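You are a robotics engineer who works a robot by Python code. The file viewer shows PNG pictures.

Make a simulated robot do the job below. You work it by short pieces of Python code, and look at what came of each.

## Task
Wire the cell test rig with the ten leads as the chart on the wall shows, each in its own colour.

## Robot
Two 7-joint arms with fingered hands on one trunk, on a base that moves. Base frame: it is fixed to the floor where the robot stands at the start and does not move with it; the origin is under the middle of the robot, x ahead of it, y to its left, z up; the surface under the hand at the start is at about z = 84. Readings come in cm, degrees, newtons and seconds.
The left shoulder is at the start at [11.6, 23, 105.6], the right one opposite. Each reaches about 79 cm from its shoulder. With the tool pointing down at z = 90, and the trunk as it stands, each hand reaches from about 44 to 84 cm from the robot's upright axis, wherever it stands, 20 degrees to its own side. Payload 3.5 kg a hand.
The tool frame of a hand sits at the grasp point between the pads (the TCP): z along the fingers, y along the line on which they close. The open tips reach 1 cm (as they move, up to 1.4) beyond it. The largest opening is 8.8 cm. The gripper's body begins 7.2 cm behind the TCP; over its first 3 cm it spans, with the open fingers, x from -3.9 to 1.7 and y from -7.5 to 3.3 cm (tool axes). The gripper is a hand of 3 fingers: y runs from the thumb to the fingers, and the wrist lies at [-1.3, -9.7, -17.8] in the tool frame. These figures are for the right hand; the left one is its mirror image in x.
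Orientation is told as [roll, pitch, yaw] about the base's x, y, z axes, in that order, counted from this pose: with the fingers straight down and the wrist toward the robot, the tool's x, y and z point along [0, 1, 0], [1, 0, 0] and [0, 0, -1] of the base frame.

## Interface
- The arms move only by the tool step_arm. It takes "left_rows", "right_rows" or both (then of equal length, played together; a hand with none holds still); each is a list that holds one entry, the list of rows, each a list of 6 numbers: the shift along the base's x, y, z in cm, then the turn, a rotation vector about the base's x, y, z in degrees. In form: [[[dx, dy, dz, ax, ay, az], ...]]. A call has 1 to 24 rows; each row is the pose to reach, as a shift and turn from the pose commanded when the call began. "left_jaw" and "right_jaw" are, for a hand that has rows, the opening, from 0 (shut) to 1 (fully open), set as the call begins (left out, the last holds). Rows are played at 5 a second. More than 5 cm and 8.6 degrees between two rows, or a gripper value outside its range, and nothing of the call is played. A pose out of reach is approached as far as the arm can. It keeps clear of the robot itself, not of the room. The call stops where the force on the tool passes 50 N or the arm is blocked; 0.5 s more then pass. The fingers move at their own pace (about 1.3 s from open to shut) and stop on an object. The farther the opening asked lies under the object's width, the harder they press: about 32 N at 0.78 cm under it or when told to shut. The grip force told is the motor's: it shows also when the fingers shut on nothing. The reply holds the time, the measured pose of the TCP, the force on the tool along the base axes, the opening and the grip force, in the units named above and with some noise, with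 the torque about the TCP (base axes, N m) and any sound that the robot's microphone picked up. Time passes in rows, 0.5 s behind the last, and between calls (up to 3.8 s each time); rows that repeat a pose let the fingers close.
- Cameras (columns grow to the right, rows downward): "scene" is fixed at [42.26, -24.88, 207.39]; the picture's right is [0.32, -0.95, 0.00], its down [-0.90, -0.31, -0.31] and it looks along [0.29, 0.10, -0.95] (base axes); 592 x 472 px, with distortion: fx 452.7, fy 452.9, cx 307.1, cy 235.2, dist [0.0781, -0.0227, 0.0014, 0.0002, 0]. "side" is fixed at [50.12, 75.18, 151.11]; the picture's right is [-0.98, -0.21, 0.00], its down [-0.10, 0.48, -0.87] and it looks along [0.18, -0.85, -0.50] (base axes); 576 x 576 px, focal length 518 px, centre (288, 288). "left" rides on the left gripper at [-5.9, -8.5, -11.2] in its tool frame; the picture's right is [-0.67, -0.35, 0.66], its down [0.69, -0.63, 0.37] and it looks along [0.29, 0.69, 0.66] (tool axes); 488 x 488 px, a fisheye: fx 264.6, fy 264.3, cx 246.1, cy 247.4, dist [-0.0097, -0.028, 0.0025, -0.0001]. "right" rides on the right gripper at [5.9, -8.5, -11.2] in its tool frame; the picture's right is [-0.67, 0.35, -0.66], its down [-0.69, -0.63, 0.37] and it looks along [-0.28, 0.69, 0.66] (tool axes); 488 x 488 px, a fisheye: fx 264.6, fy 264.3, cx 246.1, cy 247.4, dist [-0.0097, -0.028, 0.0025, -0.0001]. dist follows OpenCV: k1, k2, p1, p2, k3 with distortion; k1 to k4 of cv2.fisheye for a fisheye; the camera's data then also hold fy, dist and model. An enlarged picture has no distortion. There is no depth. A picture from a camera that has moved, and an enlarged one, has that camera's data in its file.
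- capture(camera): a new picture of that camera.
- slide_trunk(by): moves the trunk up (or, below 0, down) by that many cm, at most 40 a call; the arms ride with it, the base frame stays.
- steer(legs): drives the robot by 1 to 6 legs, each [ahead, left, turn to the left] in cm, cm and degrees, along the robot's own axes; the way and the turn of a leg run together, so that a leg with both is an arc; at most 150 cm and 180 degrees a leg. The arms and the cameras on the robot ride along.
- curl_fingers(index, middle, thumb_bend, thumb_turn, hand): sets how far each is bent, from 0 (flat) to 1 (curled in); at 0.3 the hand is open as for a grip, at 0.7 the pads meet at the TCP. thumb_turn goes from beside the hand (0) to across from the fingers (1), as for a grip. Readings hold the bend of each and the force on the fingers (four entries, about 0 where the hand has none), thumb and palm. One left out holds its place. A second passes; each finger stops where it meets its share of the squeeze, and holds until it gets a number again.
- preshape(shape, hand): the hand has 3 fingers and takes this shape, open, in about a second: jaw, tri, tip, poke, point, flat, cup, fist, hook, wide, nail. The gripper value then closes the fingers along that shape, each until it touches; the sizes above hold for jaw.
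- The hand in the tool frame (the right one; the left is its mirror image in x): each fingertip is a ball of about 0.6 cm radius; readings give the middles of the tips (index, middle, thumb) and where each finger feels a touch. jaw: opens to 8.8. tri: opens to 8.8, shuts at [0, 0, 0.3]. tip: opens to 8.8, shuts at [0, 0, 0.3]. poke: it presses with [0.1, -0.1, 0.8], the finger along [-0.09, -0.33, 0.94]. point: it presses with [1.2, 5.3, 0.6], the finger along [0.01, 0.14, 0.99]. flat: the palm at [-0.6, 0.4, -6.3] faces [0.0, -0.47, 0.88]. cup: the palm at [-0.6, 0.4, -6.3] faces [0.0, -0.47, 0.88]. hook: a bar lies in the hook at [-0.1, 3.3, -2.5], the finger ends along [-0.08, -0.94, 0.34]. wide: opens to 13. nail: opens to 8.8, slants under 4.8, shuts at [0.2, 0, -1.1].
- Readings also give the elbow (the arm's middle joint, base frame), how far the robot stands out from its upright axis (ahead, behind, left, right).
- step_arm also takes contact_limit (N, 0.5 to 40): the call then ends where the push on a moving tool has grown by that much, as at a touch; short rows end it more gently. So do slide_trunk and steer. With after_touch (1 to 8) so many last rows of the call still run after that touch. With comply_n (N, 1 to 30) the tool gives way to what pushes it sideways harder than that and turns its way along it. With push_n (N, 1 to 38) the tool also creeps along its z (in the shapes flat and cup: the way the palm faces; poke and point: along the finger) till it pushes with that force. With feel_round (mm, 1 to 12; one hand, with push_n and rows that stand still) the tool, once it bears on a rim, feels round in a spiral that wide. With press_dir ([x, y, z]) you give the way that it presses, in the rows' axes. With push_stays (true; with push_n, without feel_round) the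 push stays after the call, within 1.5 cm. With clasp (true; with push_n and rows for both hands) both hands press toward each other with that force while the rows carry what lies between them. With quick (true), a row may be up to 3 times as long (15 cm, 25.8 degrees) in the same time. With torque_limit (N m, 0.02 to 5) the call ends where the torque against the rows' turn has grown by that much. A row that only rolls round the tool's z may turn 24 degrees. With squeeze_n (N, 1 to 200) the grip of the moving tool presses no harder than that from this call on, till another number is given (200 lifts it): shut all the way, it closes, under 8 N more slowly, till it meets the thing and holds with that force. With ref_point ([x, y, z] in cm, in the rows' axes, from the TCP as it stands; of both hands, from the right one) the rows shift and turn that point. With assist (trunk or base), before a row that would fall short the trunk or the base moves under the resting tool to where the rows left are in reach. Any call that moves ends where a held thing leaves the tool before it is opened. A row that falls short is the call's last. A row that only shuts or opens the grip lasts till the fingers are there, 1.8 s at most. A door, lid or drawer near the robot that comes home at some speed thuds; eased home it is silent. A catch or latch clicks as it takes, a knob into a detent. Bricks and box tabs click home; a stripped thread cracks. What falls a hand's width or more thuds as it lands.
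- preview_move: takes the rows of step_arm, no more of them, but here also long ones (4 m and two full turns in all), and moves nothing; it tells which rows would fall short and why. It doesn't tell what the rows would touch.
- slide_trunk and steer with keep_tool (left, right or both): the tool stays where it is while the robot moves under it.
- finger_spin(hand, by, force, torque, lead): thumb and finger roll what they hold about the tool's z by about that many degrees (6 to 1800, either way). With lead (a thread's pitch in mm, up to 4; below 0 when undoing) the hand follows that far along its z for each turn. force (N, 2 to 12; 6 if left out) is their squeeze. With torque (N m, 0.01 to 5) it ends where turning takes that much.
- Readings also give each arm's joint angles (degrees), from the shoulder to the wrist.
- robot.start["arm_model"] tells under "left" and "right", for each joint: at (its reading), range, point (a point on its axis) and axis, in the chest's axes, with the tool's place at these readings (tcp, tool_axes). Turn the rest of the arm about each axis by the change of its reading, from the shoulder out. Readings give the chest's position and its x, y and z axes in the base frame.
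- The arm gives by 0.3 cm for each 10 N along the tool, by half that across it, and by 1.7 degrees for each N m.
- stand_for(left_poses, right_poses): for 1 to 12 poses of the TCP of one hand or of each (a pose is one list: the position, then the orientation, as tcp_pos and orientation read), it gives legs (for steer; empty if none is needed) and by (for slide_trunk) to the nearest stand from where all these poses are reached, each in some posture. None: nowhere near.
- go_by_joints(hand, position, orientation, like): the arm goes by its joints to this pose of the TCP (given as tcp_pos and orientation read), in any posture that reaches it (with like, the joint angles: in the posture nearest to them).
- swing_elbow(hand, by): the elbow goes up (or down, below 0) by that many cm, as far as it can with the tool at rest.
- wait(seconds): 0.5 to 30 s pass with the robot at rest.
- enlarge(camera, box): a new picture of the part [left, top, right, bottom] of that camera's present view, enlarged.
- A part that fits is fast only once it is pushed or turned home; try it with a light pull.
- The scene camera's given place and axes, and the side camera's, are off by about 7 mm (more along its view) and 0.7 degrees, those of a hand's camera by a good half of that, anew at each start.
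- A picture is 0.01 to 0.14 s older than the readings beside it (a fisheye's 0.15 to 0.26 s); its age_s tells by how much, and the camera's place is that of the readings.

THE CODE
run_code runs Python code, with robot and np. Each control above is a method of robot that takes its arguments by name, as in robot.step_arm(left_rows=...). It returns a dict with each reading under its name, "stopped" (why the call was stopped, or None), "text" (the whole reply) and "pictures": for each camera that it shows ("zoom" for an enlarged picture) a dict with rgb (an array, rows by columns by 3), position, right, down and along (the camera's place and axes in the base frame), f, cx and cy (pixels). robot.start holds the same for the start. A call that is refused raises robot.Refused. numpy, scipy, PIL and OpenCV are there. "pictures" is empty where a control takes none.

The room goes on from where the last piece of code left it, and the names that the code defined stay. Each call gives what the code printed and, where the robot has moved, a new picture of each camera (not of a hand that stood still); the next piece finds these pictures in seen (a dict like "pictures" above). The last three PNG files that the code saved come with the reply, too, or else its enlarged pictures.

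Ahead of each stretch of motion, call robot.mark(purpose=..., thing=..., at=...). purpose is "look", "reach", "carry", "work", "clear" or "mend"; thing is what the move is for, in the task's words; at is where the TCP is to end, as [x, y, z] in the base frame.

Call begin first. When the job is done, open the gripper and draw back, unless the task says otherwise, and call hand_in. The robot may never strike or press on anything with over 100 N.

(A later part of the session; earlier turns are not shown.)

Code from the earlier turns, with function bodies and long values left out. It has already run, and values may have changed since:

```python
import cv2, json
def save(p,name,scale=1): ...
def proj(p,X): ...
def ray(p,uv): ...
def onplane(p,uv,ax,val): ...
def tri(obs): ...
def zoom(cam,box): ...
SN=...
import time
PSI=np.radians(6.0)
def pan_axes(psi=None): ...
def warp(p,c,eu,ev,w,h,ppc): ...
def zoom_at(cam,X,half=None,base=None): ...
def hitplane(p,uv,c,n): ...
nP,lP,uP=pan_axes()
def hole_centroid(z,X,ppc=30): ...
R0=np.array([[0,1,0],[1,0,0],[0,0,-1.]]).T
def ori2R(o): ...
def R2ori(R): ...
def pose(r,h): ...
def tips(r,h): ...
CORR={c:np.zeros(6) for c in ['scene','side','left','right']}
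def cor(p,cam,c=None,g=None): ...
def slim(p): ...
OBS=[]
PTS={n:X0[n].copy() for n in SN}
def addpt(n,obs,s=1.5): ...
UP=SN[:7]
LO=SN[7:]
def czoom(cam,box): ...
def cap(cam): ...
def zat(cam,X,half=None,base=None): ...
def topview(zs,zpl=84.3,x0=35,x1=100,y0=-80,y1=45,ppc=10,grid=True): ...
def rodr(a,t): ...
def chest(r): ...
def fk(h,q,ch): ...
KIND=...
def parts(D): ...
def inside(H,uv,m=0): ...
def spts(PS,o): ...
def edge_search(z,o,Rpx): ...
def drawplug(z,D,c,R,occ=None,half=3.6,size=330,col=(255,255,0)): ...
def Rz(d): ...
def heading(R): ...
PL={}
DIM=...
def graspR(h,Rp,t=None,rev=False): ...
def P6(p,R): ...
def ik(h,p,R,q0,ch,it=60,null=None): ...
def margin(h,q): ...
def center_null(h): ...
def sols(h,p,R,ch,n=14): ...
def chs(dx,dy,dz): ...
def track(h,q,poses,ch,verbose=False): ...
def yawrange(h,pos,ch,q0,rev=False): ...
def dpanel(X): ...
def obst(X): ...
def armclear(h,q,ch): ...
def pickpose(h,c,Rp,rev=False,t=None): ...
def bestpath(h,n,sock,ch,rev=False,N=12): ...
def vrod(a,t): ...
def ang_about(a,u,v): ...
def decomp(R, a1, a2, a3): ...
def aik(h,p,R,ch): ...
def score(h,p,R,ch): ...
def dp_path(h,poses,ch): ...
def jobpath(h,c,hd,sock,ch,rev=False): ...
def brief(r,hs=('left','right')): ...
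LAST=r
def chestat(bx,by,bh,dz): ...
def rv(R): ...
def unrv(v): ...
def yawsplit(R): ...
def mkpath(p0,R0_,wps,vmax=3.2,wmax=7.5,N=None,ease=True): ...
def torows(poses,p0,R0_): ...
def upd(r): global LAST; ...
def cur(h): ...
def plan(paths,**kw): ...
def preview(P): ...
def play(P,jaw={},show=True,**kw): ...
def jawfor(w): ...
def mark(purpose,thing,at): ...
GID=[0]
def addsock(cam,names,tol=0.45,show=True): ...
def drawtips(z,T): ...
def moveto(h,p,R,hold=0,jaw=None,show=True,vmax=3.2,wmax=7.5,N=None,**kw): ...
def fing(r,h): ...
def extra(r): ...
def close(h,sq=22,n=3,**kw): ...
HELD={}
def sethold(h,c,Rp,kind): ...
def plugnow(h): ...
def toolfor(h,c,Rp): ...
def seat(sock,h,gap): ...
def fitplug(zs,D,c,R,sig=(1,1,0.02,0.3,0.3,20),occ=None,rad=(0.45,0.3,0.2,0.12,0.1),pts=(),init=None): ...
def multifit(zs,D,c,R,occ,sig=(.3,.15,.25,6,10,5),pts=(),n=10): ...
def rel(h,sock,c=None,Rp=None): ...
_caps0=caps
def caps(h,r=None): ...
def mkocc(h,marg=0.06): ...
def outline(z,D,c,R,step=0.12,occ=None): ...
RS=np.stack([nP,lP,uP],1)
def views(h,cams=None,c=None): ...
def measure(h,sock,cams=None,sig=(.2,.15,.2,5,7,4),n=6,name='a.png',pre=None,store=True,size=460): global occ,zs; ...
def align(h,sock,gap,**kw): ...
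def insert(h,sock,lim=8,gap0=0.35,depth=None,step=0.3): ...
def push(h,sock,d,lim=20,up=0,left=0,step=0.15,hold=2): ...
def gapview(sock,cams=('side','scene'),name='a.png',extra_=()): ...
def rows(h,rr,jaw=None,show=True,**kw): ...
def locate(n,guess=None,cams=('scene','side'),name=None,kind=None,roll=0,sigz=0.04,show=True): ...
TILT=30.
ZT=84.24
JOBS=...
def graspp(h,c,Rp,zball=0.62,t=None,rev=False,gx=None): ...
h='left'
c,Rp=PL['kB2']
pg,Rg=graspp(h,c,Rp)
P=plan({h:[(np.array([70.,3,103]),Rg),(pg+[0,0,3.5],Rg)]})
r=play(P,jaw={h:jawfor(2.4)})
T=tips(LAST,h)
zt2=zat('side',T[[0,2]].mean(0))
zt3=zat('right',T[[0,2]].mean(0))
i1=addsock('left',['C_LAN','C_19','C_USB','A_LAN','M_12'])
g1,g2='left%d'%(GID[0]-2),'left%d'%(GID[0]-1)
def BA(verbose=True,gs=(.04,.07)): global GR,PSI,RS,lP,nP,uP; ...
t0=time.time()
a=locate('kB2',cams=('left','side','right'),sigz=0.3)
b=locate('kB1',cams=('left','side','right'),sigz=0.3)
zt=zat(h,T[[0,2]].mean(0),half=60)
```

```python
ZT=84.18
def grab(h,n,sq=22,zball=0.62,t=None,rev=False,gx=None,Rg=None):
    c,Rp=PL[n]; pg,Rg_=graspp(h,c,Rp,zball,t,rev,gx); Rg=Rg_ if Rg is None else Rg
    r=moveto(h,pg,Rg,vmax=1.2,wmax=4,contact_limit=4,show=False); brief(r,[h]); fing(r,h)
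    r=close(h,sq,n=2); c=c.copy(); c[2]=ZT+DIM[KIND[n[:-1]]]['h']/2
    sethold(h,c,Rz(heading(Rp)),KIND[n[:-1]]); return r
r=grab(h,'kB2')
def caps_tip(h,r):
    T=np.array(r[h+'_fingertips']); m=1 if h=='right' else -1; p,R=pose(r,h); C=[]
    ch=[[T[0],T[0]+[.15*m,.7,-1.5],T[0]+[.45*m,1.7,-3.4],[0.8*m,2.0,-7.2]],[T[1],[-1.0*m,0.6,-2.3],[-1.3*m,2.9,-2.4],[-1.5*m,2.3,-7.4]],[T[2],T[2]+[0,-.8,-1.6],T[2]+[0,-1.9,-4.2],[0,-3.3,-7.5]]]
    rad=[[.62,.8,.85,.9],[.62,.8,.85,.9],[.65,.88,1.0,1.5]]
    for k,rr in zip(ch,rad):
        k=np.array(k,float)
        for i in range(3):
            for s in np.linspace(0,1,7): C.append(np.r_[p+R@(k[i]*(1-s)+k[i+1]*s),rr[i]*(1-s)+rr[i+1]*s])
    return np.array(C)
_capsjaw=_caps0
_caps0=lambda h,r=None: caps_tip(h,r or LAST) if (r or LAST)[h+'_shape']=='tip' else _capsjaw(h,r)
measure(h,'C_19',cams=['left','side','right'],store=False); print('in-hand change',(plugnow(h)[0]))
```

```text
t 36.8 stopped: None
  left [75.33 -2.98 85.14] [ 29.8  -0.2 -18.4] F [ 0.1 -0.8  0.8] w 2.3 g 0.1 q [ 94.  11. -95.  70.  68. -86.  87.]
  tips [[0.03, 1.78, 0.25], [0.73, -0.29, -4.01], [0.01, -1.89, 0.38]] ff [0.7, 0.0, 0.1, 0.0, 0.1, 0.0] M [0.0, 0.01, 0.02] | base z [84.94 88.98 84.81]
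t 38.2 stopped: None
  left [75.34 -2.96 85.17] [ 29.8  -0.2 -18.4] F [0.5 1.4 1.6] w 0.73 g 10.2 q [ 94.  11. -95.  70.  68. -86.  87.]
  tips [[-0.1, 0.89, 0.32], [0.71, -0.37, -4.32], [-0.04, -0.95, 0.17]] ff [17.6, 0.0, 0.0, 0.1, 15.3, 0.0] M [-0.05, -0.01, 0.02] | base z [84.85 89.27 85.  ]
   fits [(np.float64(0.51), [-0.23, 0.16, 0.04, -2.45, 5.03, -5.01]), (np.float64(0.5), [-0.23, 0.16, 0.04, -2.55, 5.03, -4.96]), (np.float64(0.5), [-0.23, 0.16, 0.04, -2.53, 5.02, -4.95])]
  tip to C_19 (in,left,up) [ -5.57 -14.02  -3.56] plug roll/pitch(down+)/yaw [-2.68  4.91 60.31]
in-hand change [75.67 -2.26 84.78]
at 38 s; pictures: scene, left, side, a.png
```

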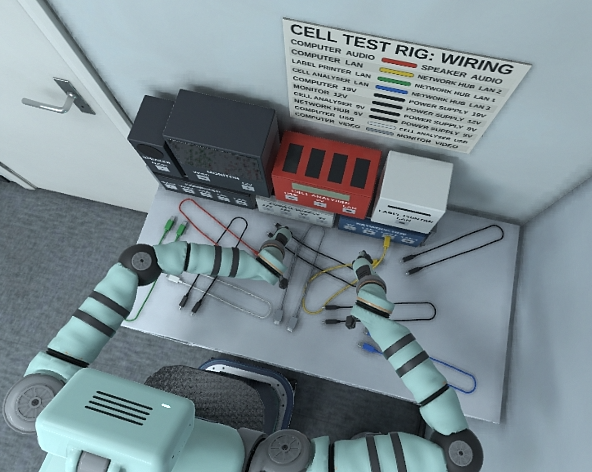

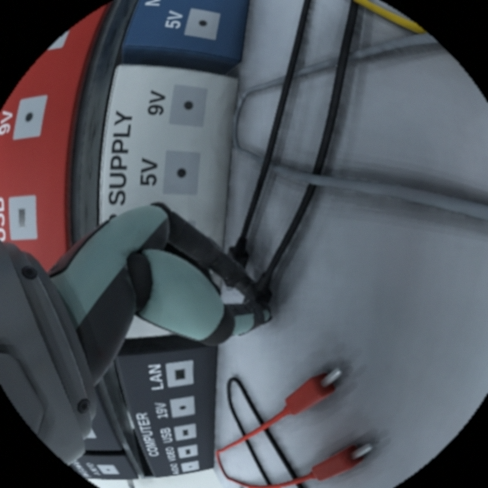

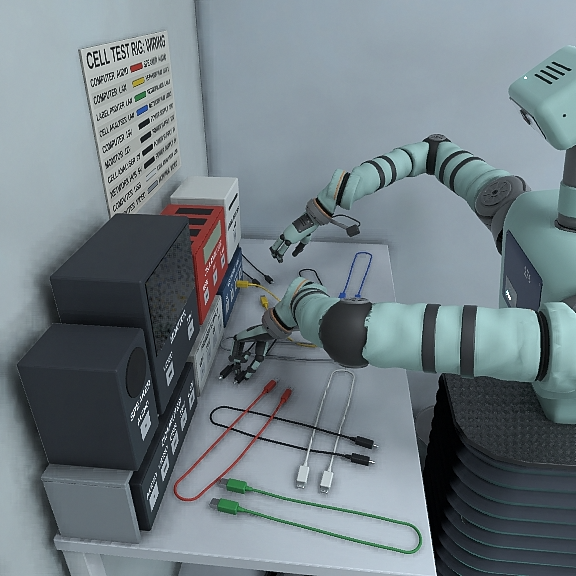

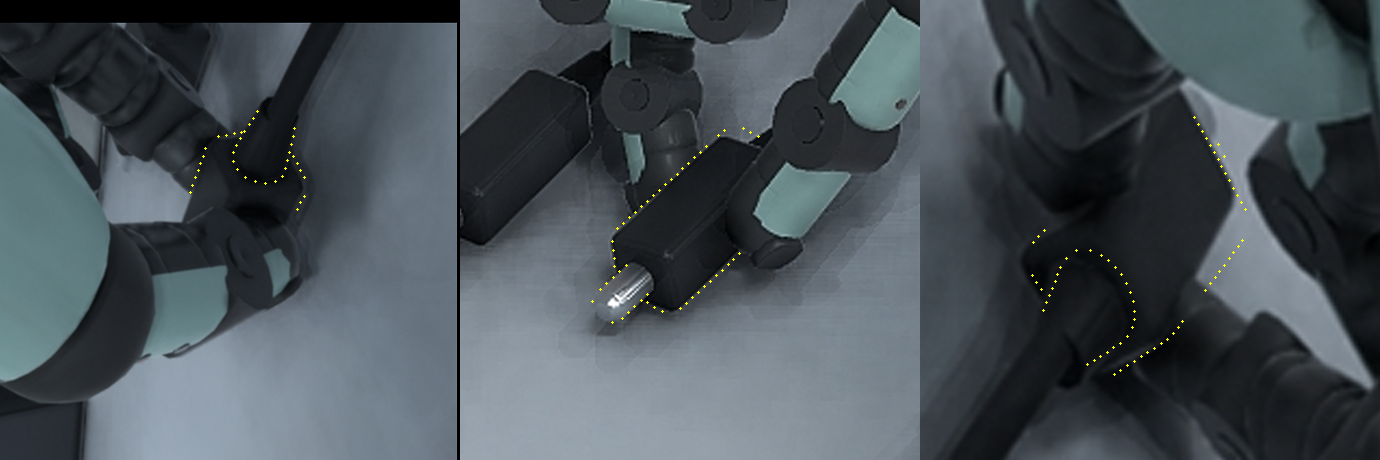

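```python
def carry(h,sock,via,gap=1.0,vmax=2.2,wmax=7,turn=None,label='',go=True):
    pp,Rpp=toolfor(h,seat(sock,h,gap),RS); p0,R0_=cur(h)
    y0,t0_=yawsplit(R0_); y1,t1=yawsplit(Rpp); dy=(y1-y0+180)%360-180
    if turn is not None and np.sign(dy)!=turn: dy+=360*turn
    wps=[]; fp=0
    for p,f in via:
        wps.append((np.array(p,float),Rz(y0+dy*f)@unrv(t0_+(t1-t0_)*f)@R0,dy*(f-fp))); fp=f
    wps.append((pp,Rpp,dy*(1-fp)))
    P=plan({h:wps},vmax=vmax,wmax=wmax); P[h]+=[P[h][-1]]*2; txt=preview(P); print(len(P[h]),txt.split('\n')[0])
    if not go or not txt.startswith('every row'): print(txt); return P
    mark('carry',label,toolfor(h,seat(sock,h,-DIM[HELD[h]['kind']]['L']),RS)[0])
    r=play(P); fing(r,h); extra(r); return P
p0=cur(h)[0]
carry(h,'C_19',[(p0+[-0.3,0.8,2.6],0.02),((74.2,10,89),0.75)],label='black lead to COMPUTER 19V')
measure(h,'C_19',cams=['left','side','scene'],store=False);
```

```text
15 every row is in reach
t 42.2 stopped: None
  left [76.33 14.07 88.55] [ 29.4   0.3 -83.9] F [0.1 0.3 0.1] w 0.86 g 10.2 q [ 116.   42. -141.   88.   58.   18.    6.]
  tips [[-0.07, 0.91, 0.28], [0.71, -0.15, -4.87], [-0.18, -0.97, 0.21]] ff [9.3, 0.0, 0.0, 0.0, 9.0, 0.0] M [0.02, 0.03, 0.04] | base z [88.27 93.14 88.28]
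   fits [(np.float64(0.68), [-0.44, 0.19, 0.03, 7.67, 2.08, 2.09]), (np.float64(0.68), [-0.44, 0.19, 0.03, 7.36, 2.01, 2.21]), (np.float64(0.68), [-0.44, 0.19, 0.03, 7.09, 2.02, 2.17])]
  tip to C_19 (in,left,up) [-1.47  0.39 -0.08] plug roll/pitch(down+)/yaw [8.22 2.32 2.18]
at 43 s; pictures: scene, left, side, a.png
```

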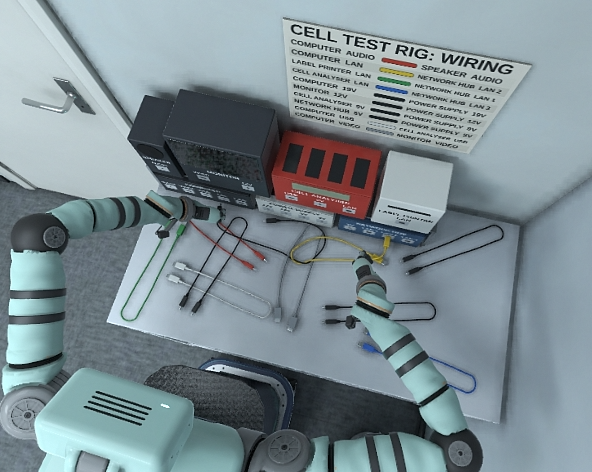

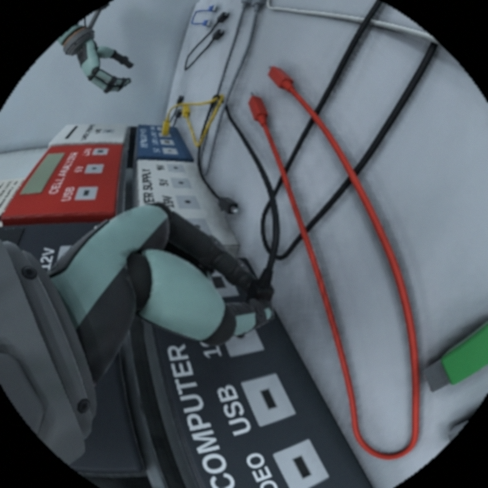

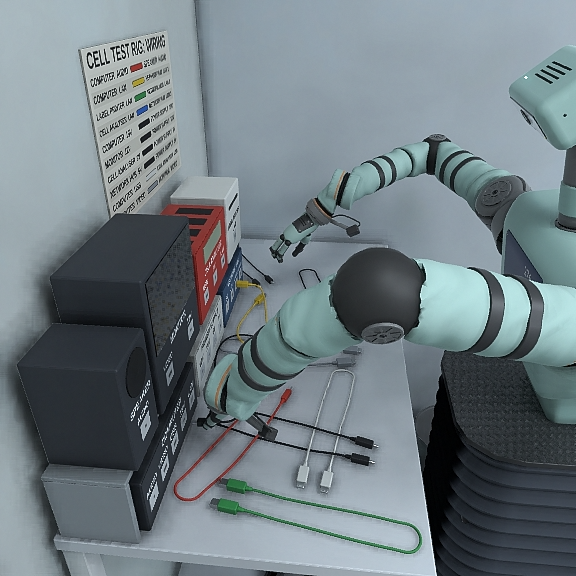

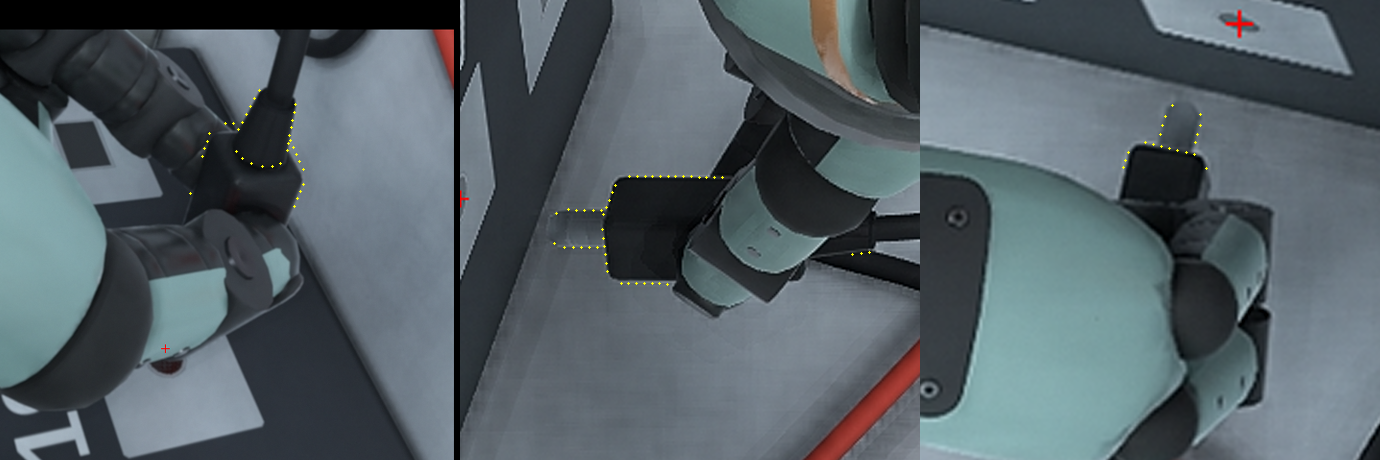

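```python
def goalR(h):
    c,Rp=plugnow(h)
    if DIM[HELD[h]['kind']]['th']>0: return RS if Rp[2,2]>0 else RS@np.diag([1,-1,-1.])
    ax=np.cross(Rp[:,0],nP); s=np.linalg.norm(ax); return Rp if s<1e-6 else unrv(ax/s*np.degrees(np.arctan2(s,Rp[:,0]@nP)))@Rp
def align(h,sock,gap,**kw):
    p,R=toolfor(h,seat(sock,h,gap),goalR(h)); r=moveto(h,p,R,hold=2,vmax=0.8,wmax=4,**kw); fing(r,h); return r
measure(h,'C_19',cams=['left','side','scene'],pre=[-.44,.19,.03,7,2,2],name='b.png')
r=align(h,'C_19',0.45,jaw=0.0,squeeze_n=200); measure(h,'C_19',cams=['left','side','scene']);
```

```text
fits [(np.float64(0.73), [-0.01, 0.02, 0.01, 4.65, 0.23, -0.24]), (np.float64(0.73), [-0.01, 0.02, 0.01, 4.83, 0.19, -0.18]), (np.float64(0.72), [-0.01, 0.02, 0.01, 4.59, 0.22, -0.23])]
  tip to C_19 (in,left,up) [-1.48  0.39 -0.07] plug roll/pitch(down+)/yaw [12.19  2.53  1.88]
t 43.9 stopped: None
  left [77.49 13.81 88.41] [ 32.3   0.2 -86.1] F [ 0.1 -1.2  0.2] w 0.69 g 14.4 q [ 112.   43. -136.   86.   54.   17.    5.]
  tips [[0.0, 0.9, 0.25], [0.71, -0.15, -4.87], [-0.24, -0.96, 0.26]] ff [13.3, 0.0, 0.0, 0.1, 13.1, 0.0] M [0.01, -0.01, 0.03] | base z [88.2  92.91 88.07]
   fits [(np.float64(0.67), [-0.02, 0.06, 0.0, -3.44, -3.83, 5.23]), (np.float64(0.67), [-0.01, 0.06, 0.0, -3.39, -3.83, 5.24]), (np.float64(0.66), [-0.02, 0.06, 0.0, -3.44, -3.81, 5.19])]
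  tip to C_19 (in,left,up) [-0.36  0.16  0.14] plug roll/pitch(down+)/yaw [ 8.36 -5.07  4.13]
at 44 s; pictures: scene, left, side, b.png, a.png
```

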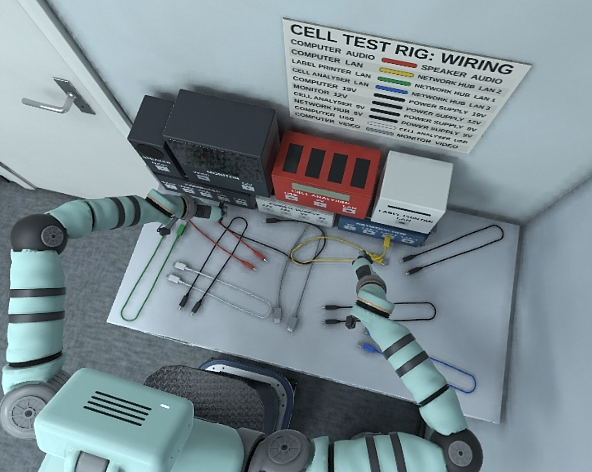

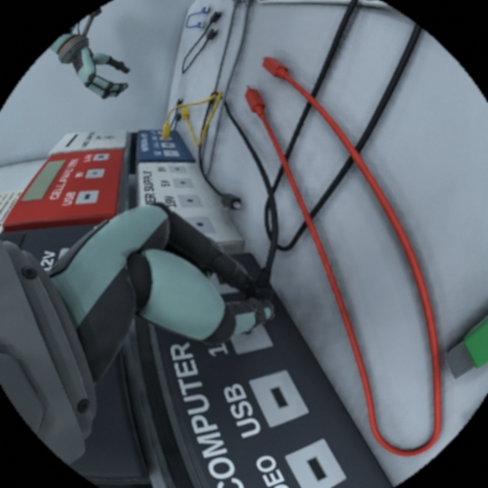

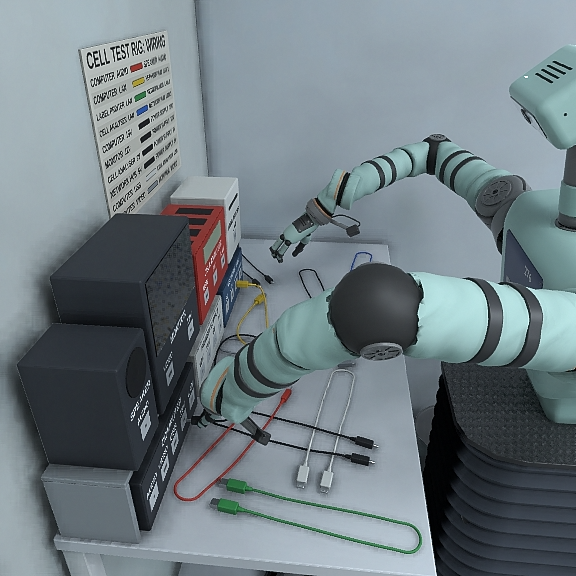

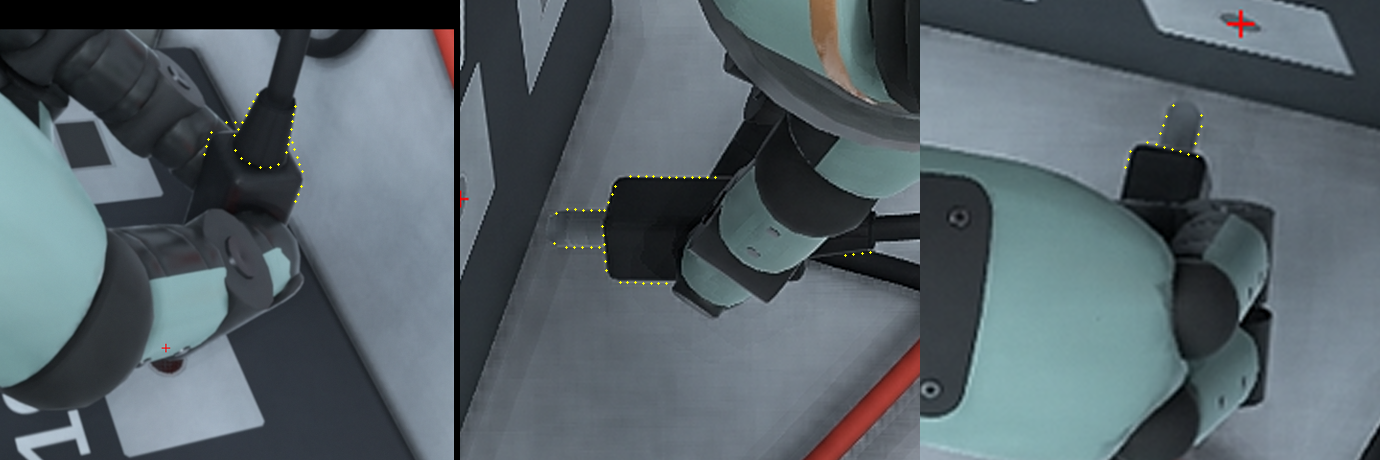

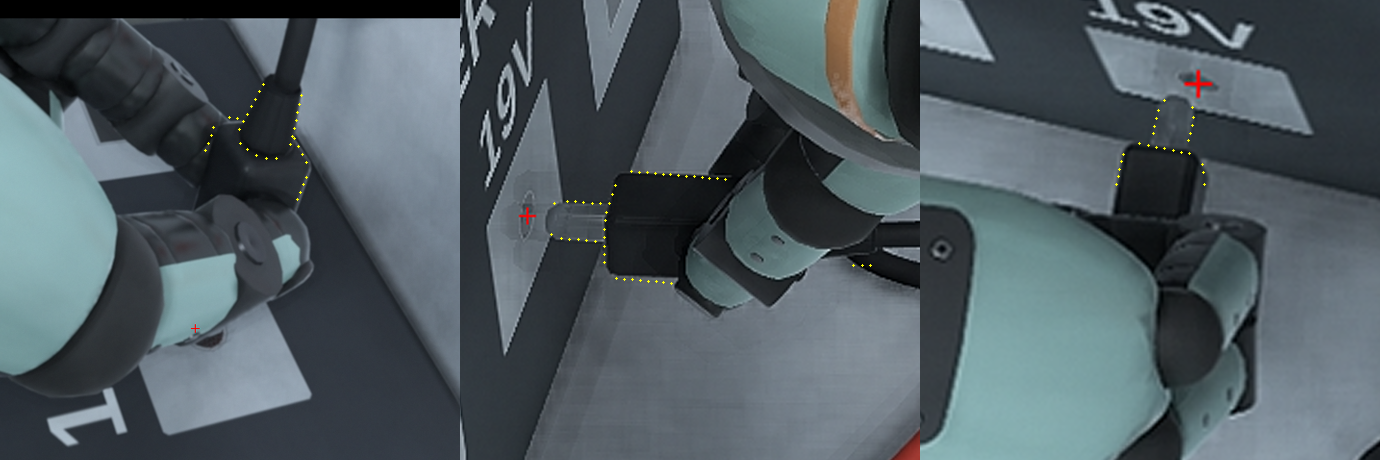

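```python
def insert(h,sock,lim=16,gap0=0.35,over=0.7,step=0.25,label=''):
    L=DIM[HELD[h]['kind']]['L']; depth=L+over
    mark('work',label or 'plug into '+sock,toolfor(h,seat(sock,h,-L),goalR(h))[0])
    p1,R1=toolfor(h,seat(sock,h,gap0),goalR(h)); ps=mkpath(*cur(h),[(p1,R1)],vmax=0.5,wmax=3,ease=False); ps+=[ps[-1]]
    n=int(np.ceil((gap0+depth)/step)); ps+=[(p1+nP*(gap0+depth)*(i+1)/n,R1) for i in range(n)]; ps+=[ps[-1]]*2
    r=play({h:ps},contact_limit=lim); fing(r,h); extra(r); rel(h,sock); print('  F in panel axes',np.array(r[h+'_wrist_force'])@RS); return r
r=insert(h,'C_19',lim=14,over=0.5,label='black lead into COMPUTER 19V'); save(gapview('C_19',('left','side','scene')),'a.png')
```

```text
t 47.1 stopped: stopped in row 14 (left hand): the force on the tool changed by as much as was asked; the commanded pose now lies on the row's line, as far along as the tool got
  left [78.5  13.96 88.48] [ 26.8   0.  -90.3] F [-6.1 -0.8  1.4] w 0.64 g 32.4 q [ 111.   40. -136.   75.   22.   29.   32.]
  tips [[-0.07, 0.77, 0.32], [0.71, -0.15, -4.87], [-0.37, -1.0, 0.16]] ff [30.5, 0.0, 0.0, 0.1, 30.8, 0.0] M [0.02, -0.02, 0.01] | base z [88.16 93.15 88.17]
  > stopped in row 14 (left hand): the force on the tool changed by as much as was asked; the commanded pose now lies on the row's line, as far along as the tool got
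  tip to C_19 (in,left,up) [ 0.65  0.01 -0.05] plug roll/pitch(down+)/yaw [ 8.73  0.42 -0.07]
  F in panel axes [-6.15 -0.19  1.4 ]
at 47 s; pictures: scene, left, side, a.png
```

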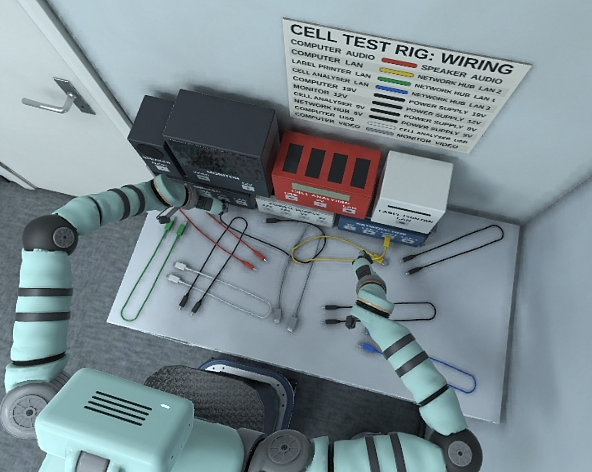

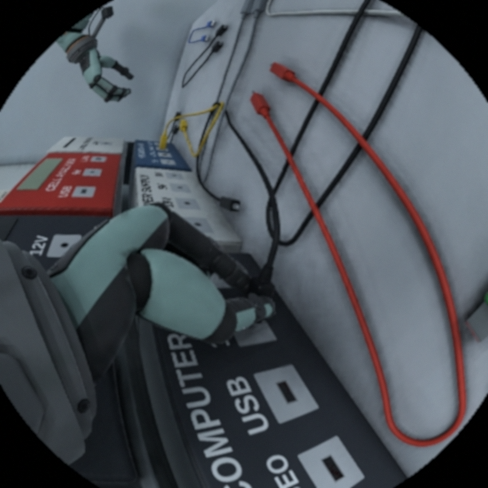

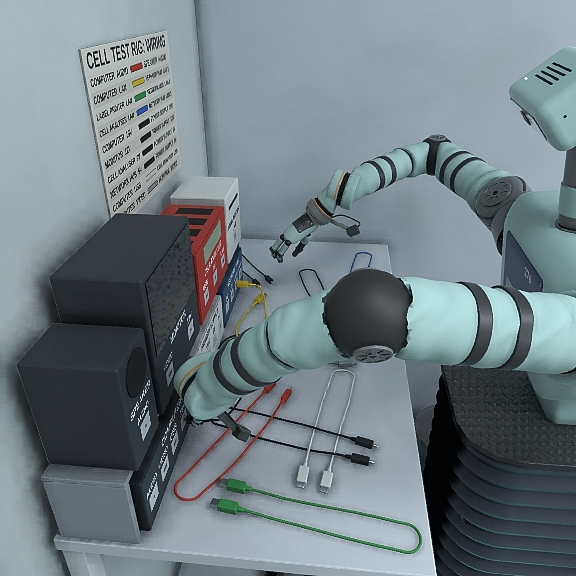

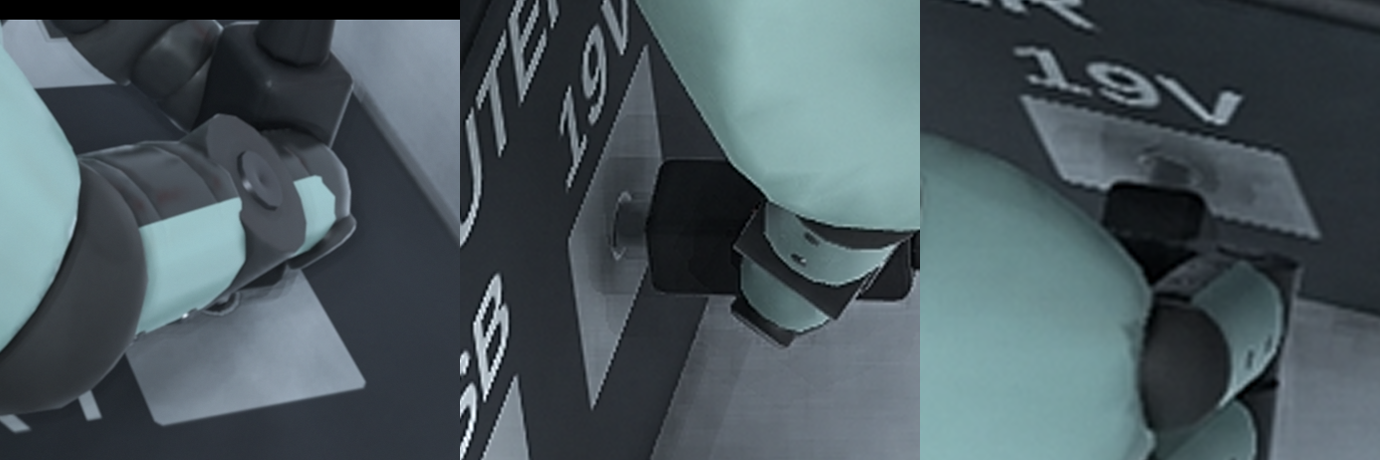

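```python
p,R,Pj,Wj=fk(h,LAST['left_joint angles'],chest(LAST)); o=cur(h)[0]-p; Wr=Pj[5]+o
print('wrist',Wr,dpanel(Wr),'axes j5,j6,j7 in panel frame',Wj[4]@RS,Wj[5]@RS,Wj[6]@RS)
z1=zat('scene',Wr+[2,-3,-3],half=60); z2=zat('side',Wr+[2,-3,-3],half=70)
def markplane(z,zs_=(97,100,105,110)):
    im=z['rgb'].copy()
    for zz in zs_:
        a=proj(z,[PTS['M_12']+lP*s+[0,0,zz-PTS['M_12'][2]] for s in (-5,25)]).astype(int); cv2.line(im,tuple(a[0]),tuple(a[1]),(255,255,0),1)
    return im
save(np.hstack([markplane(z1),markplane(z2)[50:526]]),'a.png')
```

```text
wrist [ 71.6   23.68 104.9 ] [7.99] axes j5,j6,j7 in panel frame [-0.63  0.35  0.7 ] [-0.63  0.74 -0.22] [-0.3   0.64  0.71]
at 47 s; pictures: a.png
```

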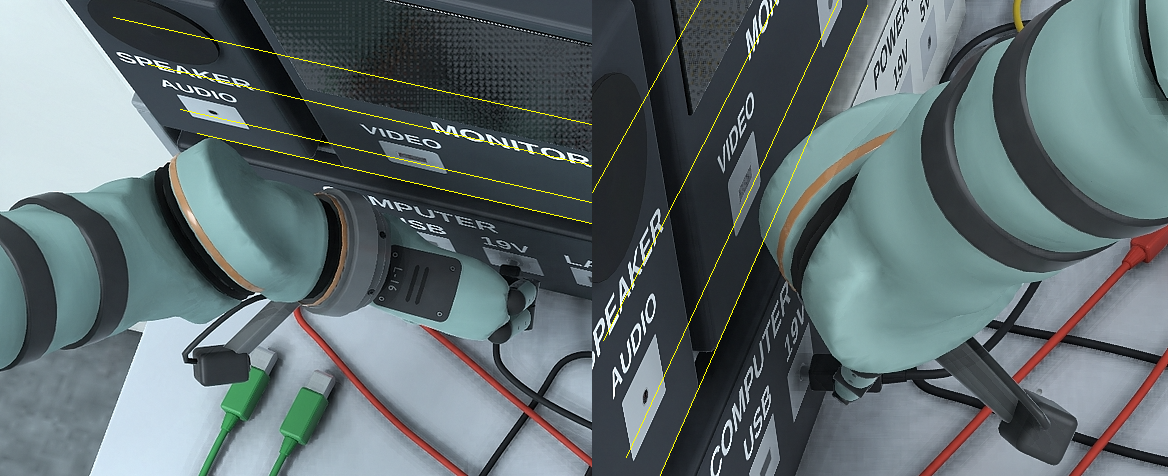

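```python
r=push(h,'C_19',0.95,lim=18,step=0.15); save(gapview('C_19',('left','side','scene')),'a.png')
```

```text
t 49.2 stopped: None
  left [79.13 13.96 88.56] [ 26.5  -0.1 -90.5] F [-15.1  -1.3   2.3] w 0.65 g 32.2 q [ 109.   40. -134.   71.   15.   31.   37.]
  tips [[-0.07, 0.77, 0.32], [0.71, -0.15, -4.87], [-0.63, -0.82, 0.06]] ff [30.1, 0.0, 0.0, 0.0, 32.1, 0.1] M [0.02, 0.07, -0.14] | base z [88.24 93.23 88.22]
  > heard: snap
  tip to C_19 (in,left,up) [ 1.28 -0.06  0.01] plug roll/pitch(down+)/yaw [ 8.66  0.73 -0.28]
  F in panel axes [-15.15   0.21   2.3 ]
at 49 s; pictures: scene, left, side, a.png
```

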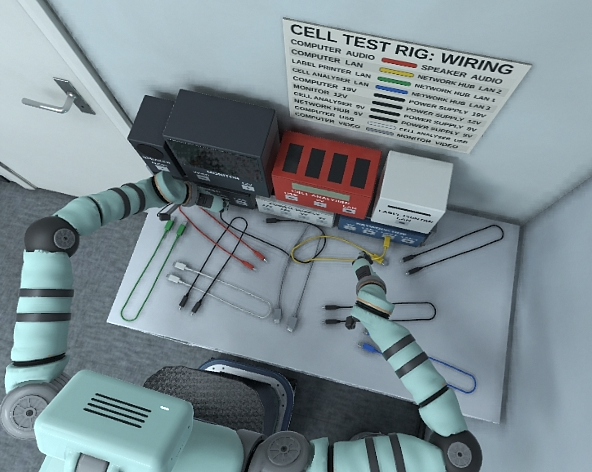

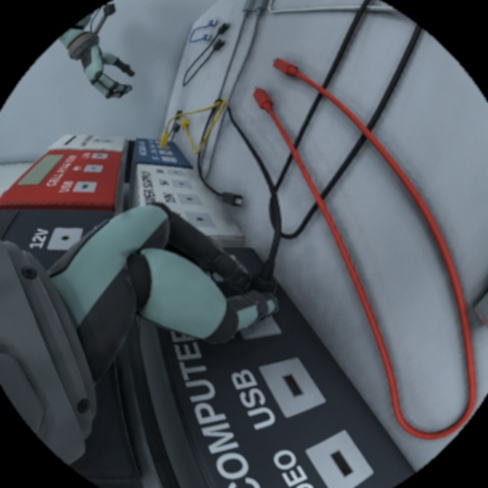

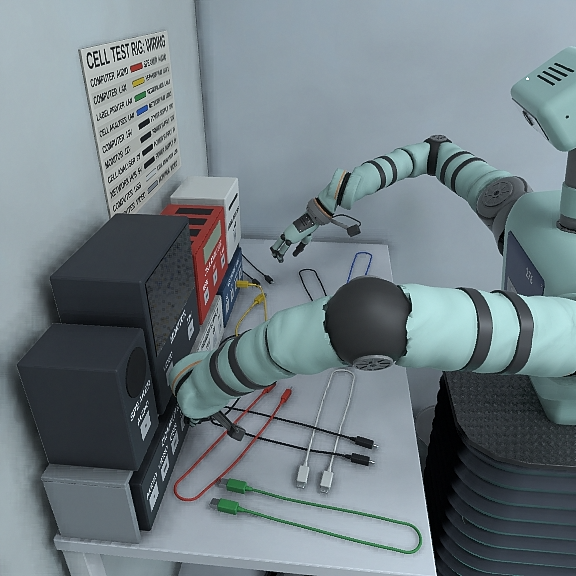

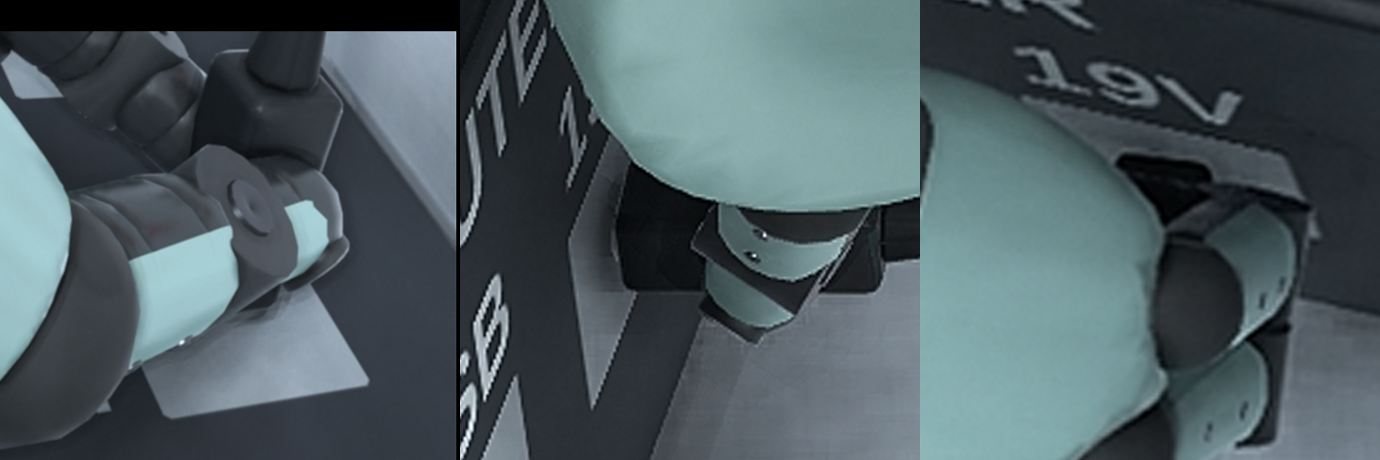

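```python
DONE={'H_2':'yellow'}
def finish(h,sock,lead):
    F=-(np.array(LAST[h+'_wrist_force'])@nP); d=0.053*(F+3.0); p_in=cur(h)[0]
    r=rows(h,[-nP*d*0.45,-nP*d*0.85,-nP*d,-nP*d,-nP*d],show=False); extra(r); print('  pull',np.array(r[h+'_wrist_force'])@RS,'moved',(cur(h)[0]-p_in)@RS)
    mark('clear',lead+' lead',cur(h)[0]-cur(h)[1][:,2]*4)
    r=rows(h,[[0,0,0]]*2,jaw=jawfor(DIM[HELD[h]['kind']]['w']+1.2),show=False); extra(r); brief(r,[h]); DONE[sock]=lead
def table(x0=40,x1=92,y0=-50,y1=38,ppc=15,name='t.png'):
    b=cap('scene'); uv=proj(b,[[x,y,84.4] for x in(x0,x1) for y in(y0,y1)]); zs=[b]
    ys=np.linspace(y0,y1,3 if y1-y0>50 else 2)
    for ya,yb in zip(ys,ys[1:]):
        uv=proj(b,[[x,y,84.4] for x in(x0,x1) for y in(ya,yb)]); lo=np.maximum(uv.min(0),0); hi=np.minimum(uv.max(0),[591,471]); zs.append(czoom('scene',[*lo,*hi]))
    im=topview(zs,84.6,x0,x1,y0,y1,ppc); save(im,name); return im
finish(h,'C_19','black')
table(x0=45,x1=90,y0=-45,y1=20,ppc=20)
save(np.hstack([zat('right',(76,-12,85),half=120)['rgb'],zat('left',(76,-10,85),half=80)['rgb']]),'a.png')
```

```text
pull [3.61 0.94 1.1 ] moved [-0.19  0.11 -0.04]
t 52.0 stopped: None
  left [78.79 13.84 88.47] [ 26.9   0.1 -90.2] F [ 0.1  0.  -0.3] w 2.17 g 0.0 q [ 110.   42. -133.   75.   16.   28.   37.]
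at 52 s; pictures: scene, left, side, t.png, a.png
```

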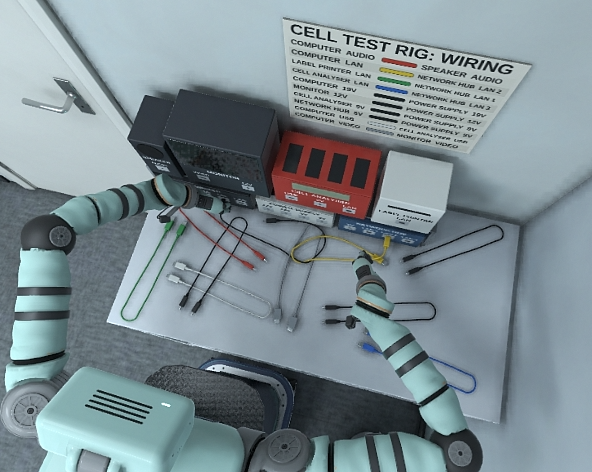

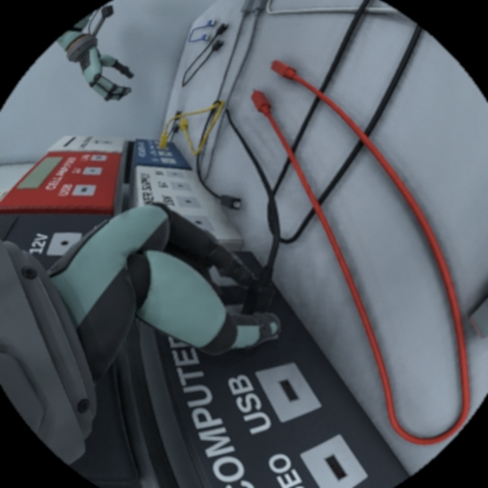

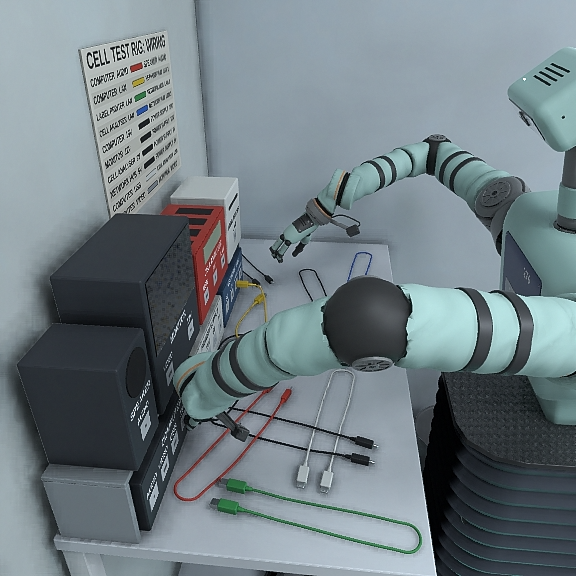

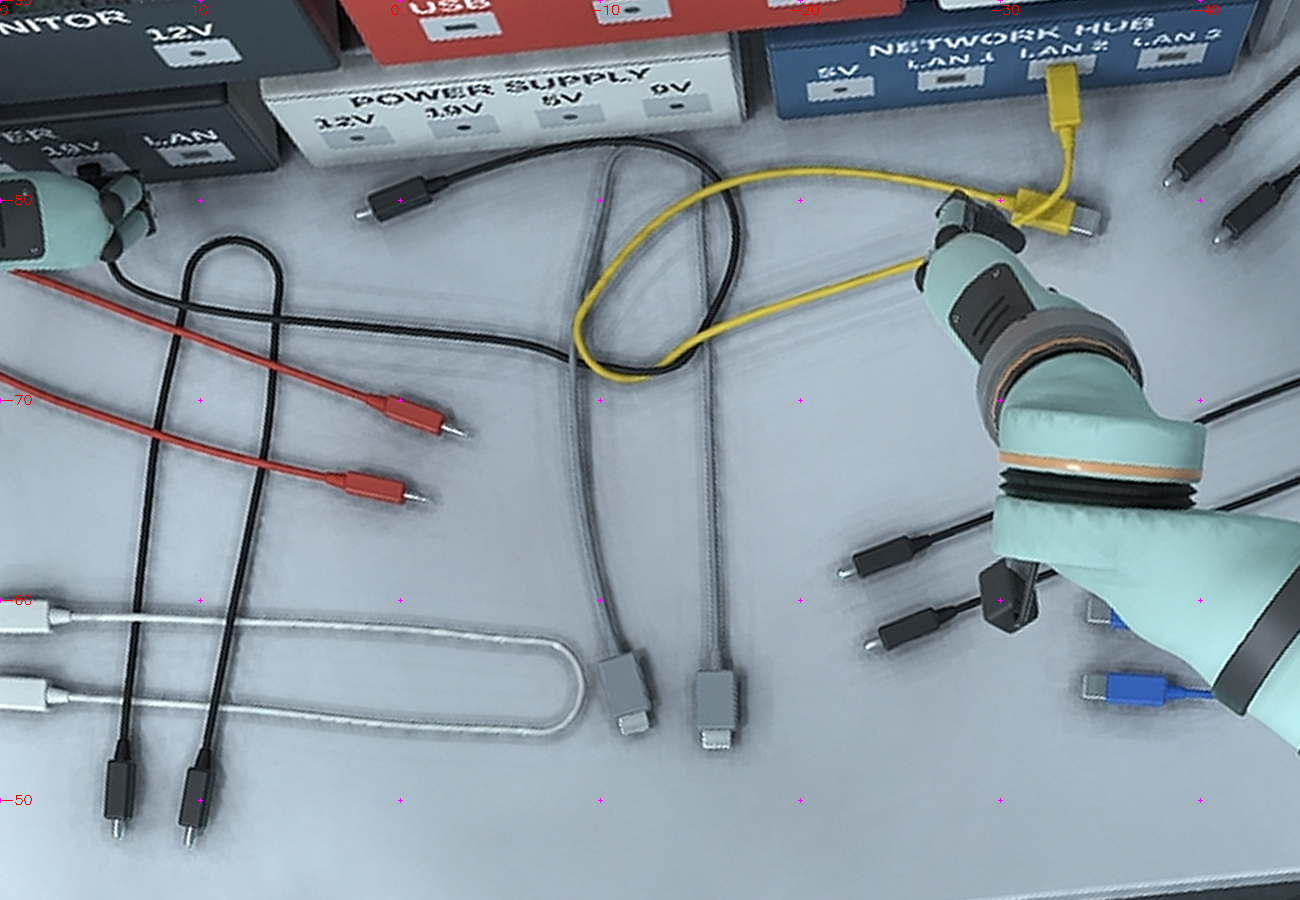

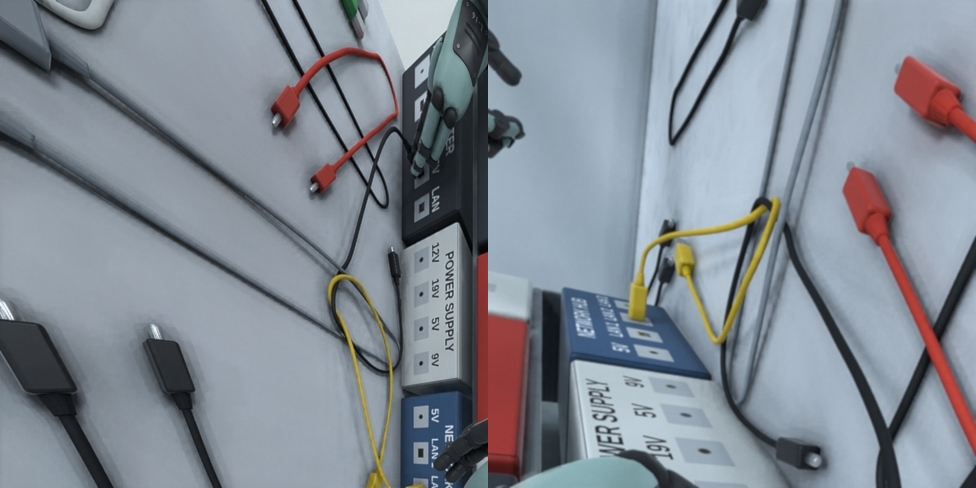

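```python
a=locate('yellow1',guess=(79.3,-32.3,-100),cams=('side','right'),sigz=0.1)
b=locate('kB1',guess=(80.0,0.05,108),cams=('scene','right'),sigz=0.05)
zs1=zat('side',(78,-27,86),half=48); zr=zat('right',(78,-26,86),half=90); zsc=zat('scene',(78,-22,86))
save(np.vstack([a,b]),'a.png'); save(np.hstack([zs1['rgb'][44:532],zr['rgb']]),'b.png')
zs2=zat('left',(76,-12,86),half=45); zr2=zat('right',(76,-12,86),half=70)
save(np.hstack([zs2['rgb'],zr2['rgb']]),'c.png')
```

```text
yellow1 [ 79.32 -32.11  84.88] [  -2.22    0.29 -104.58] 0.71 d panel [5.87]
kB1 [80.01 -0.12 84.74] [ -0.38   0.53 110.68] 0.59 d panel [2.]
at 52 s; pictures: a.png, b.png, c.png
```

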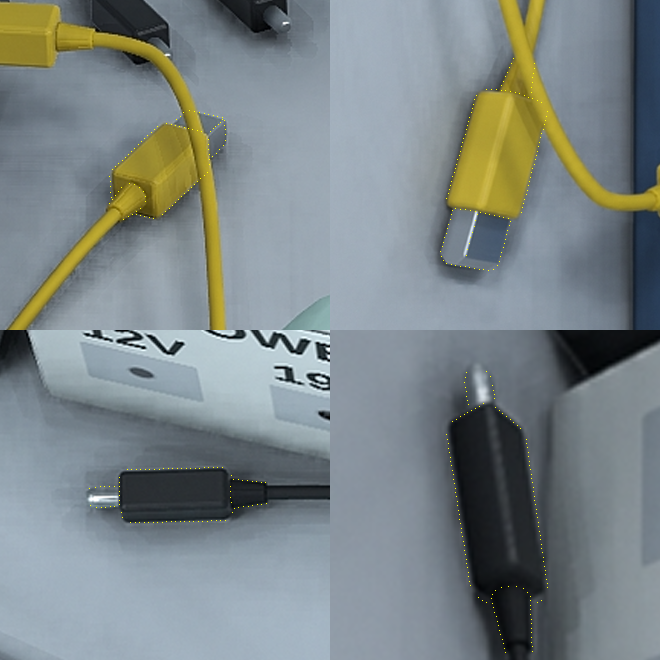

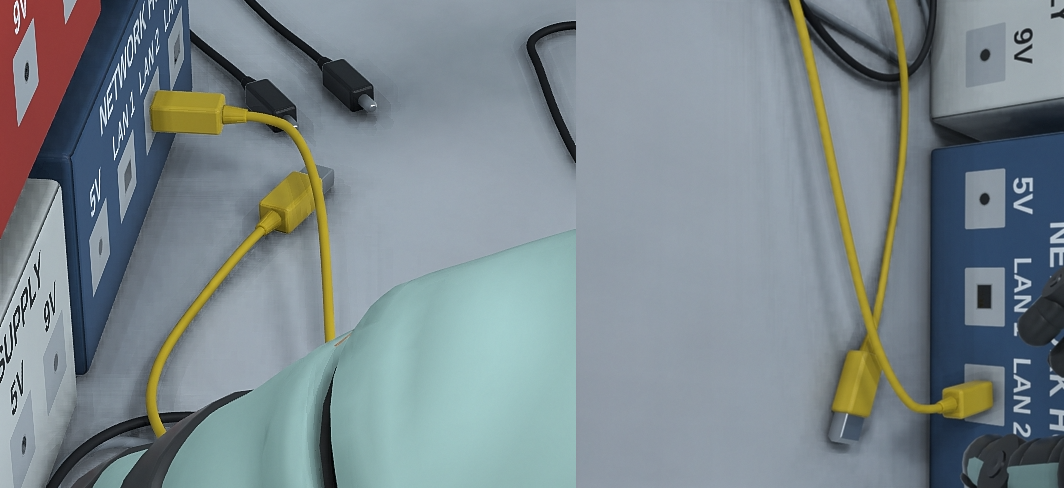

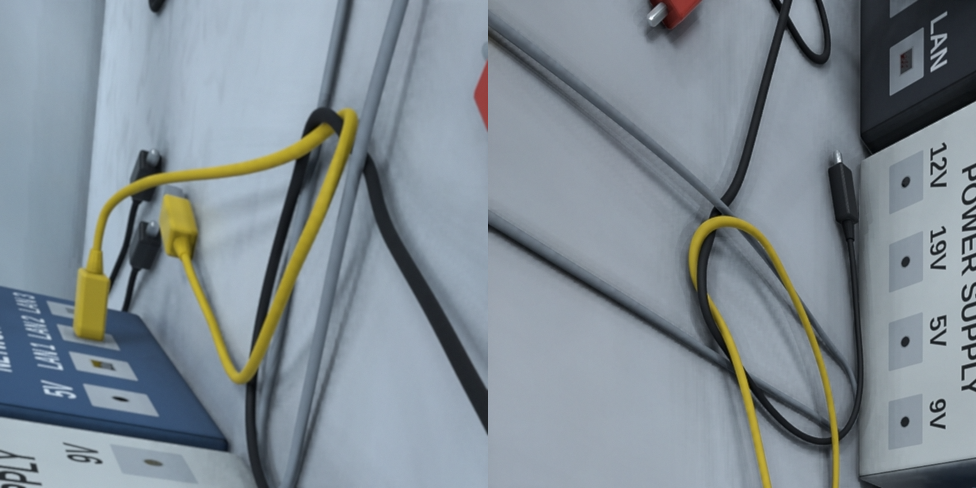

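```python
h='left'; c,Rp=PL['kB1']
Rk=graspR(h,RS,40); m=c-Rp[:,0]*0.9; m=m+nP*(dpanel(m)[0]-0.75)+lP*0.6   # middle between the two balls
def ballpose(m,hh,R): b=np.array(m,float); b[2]=ZT+hh; return b-R[:,2]*0.28
p0,R0_=cur(h)
P1=plan({h:[(p0-R0_[:,2]*2.5-nP*1.0,R0_),(p0-R0_[:,2]*3.5-nP*1.5-lP*3,R0_)]},vmax=2)
r=play(P1)
mark('mend','black lead, second plug pushed against the power supply',ballpose(m-nP*4,0.9,Rk))
P=plan({h:[(ballpose(m-nP*1.8,5.5,Rk),Rk),(ballpose(m,2.6,Rk),Rk)]},vmax=2); P[h]+=[P[h][-1]]; print(preview(P))
r=play(P,jaw={h:0.02},squeeze_n=5); fing(r,h); print(dpanel(tips(r,h)))
save(np.hstack([zat('right',c,half=50)['rgb'],zat('left',c,half=70)['rgb'],zat('side',c)['rgb'][44:532]]),'a.png')
```

```text
t 53.6 stopped: None
  left [75.9  10.64 91.56] [ 26.9   0.1 -90.2] F [-0.8 -0.6 -0.2] w 2.17 g 0.1 q [ 117.   44. -133.   86.   18.   20.   42.]
every row is in reach
left fingertips at the last pose, as now bent (base frame): [[81.6, -1.9, 86.7], [79.2, 0.0, 90.5], [81.2, 1.8, 86.8]]
t 56.6 stopped: None
  left [81.19 -0.09 86.94] [ 39.9  -0.1 -84.3] F [-1.5 -0.4 -0.6] w 0.28 g 0.1 q [ 103.   28. -117.   74.   23.   -6.   43.]
  tips [[-0.14, 0.75, 0.43], [0.63, -0.27, -3.94], [-0.13, -0.68, 0.11]] ff [0.0, 0.0, 0.0, 0.0, 1.0, 0.0] M [0.01, 0.01, 0.05] | base z [86.52 90.37 86.77]
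[0.65 2.86 0.85]
at 57 s; pictures: scene, left, side, a.png
```

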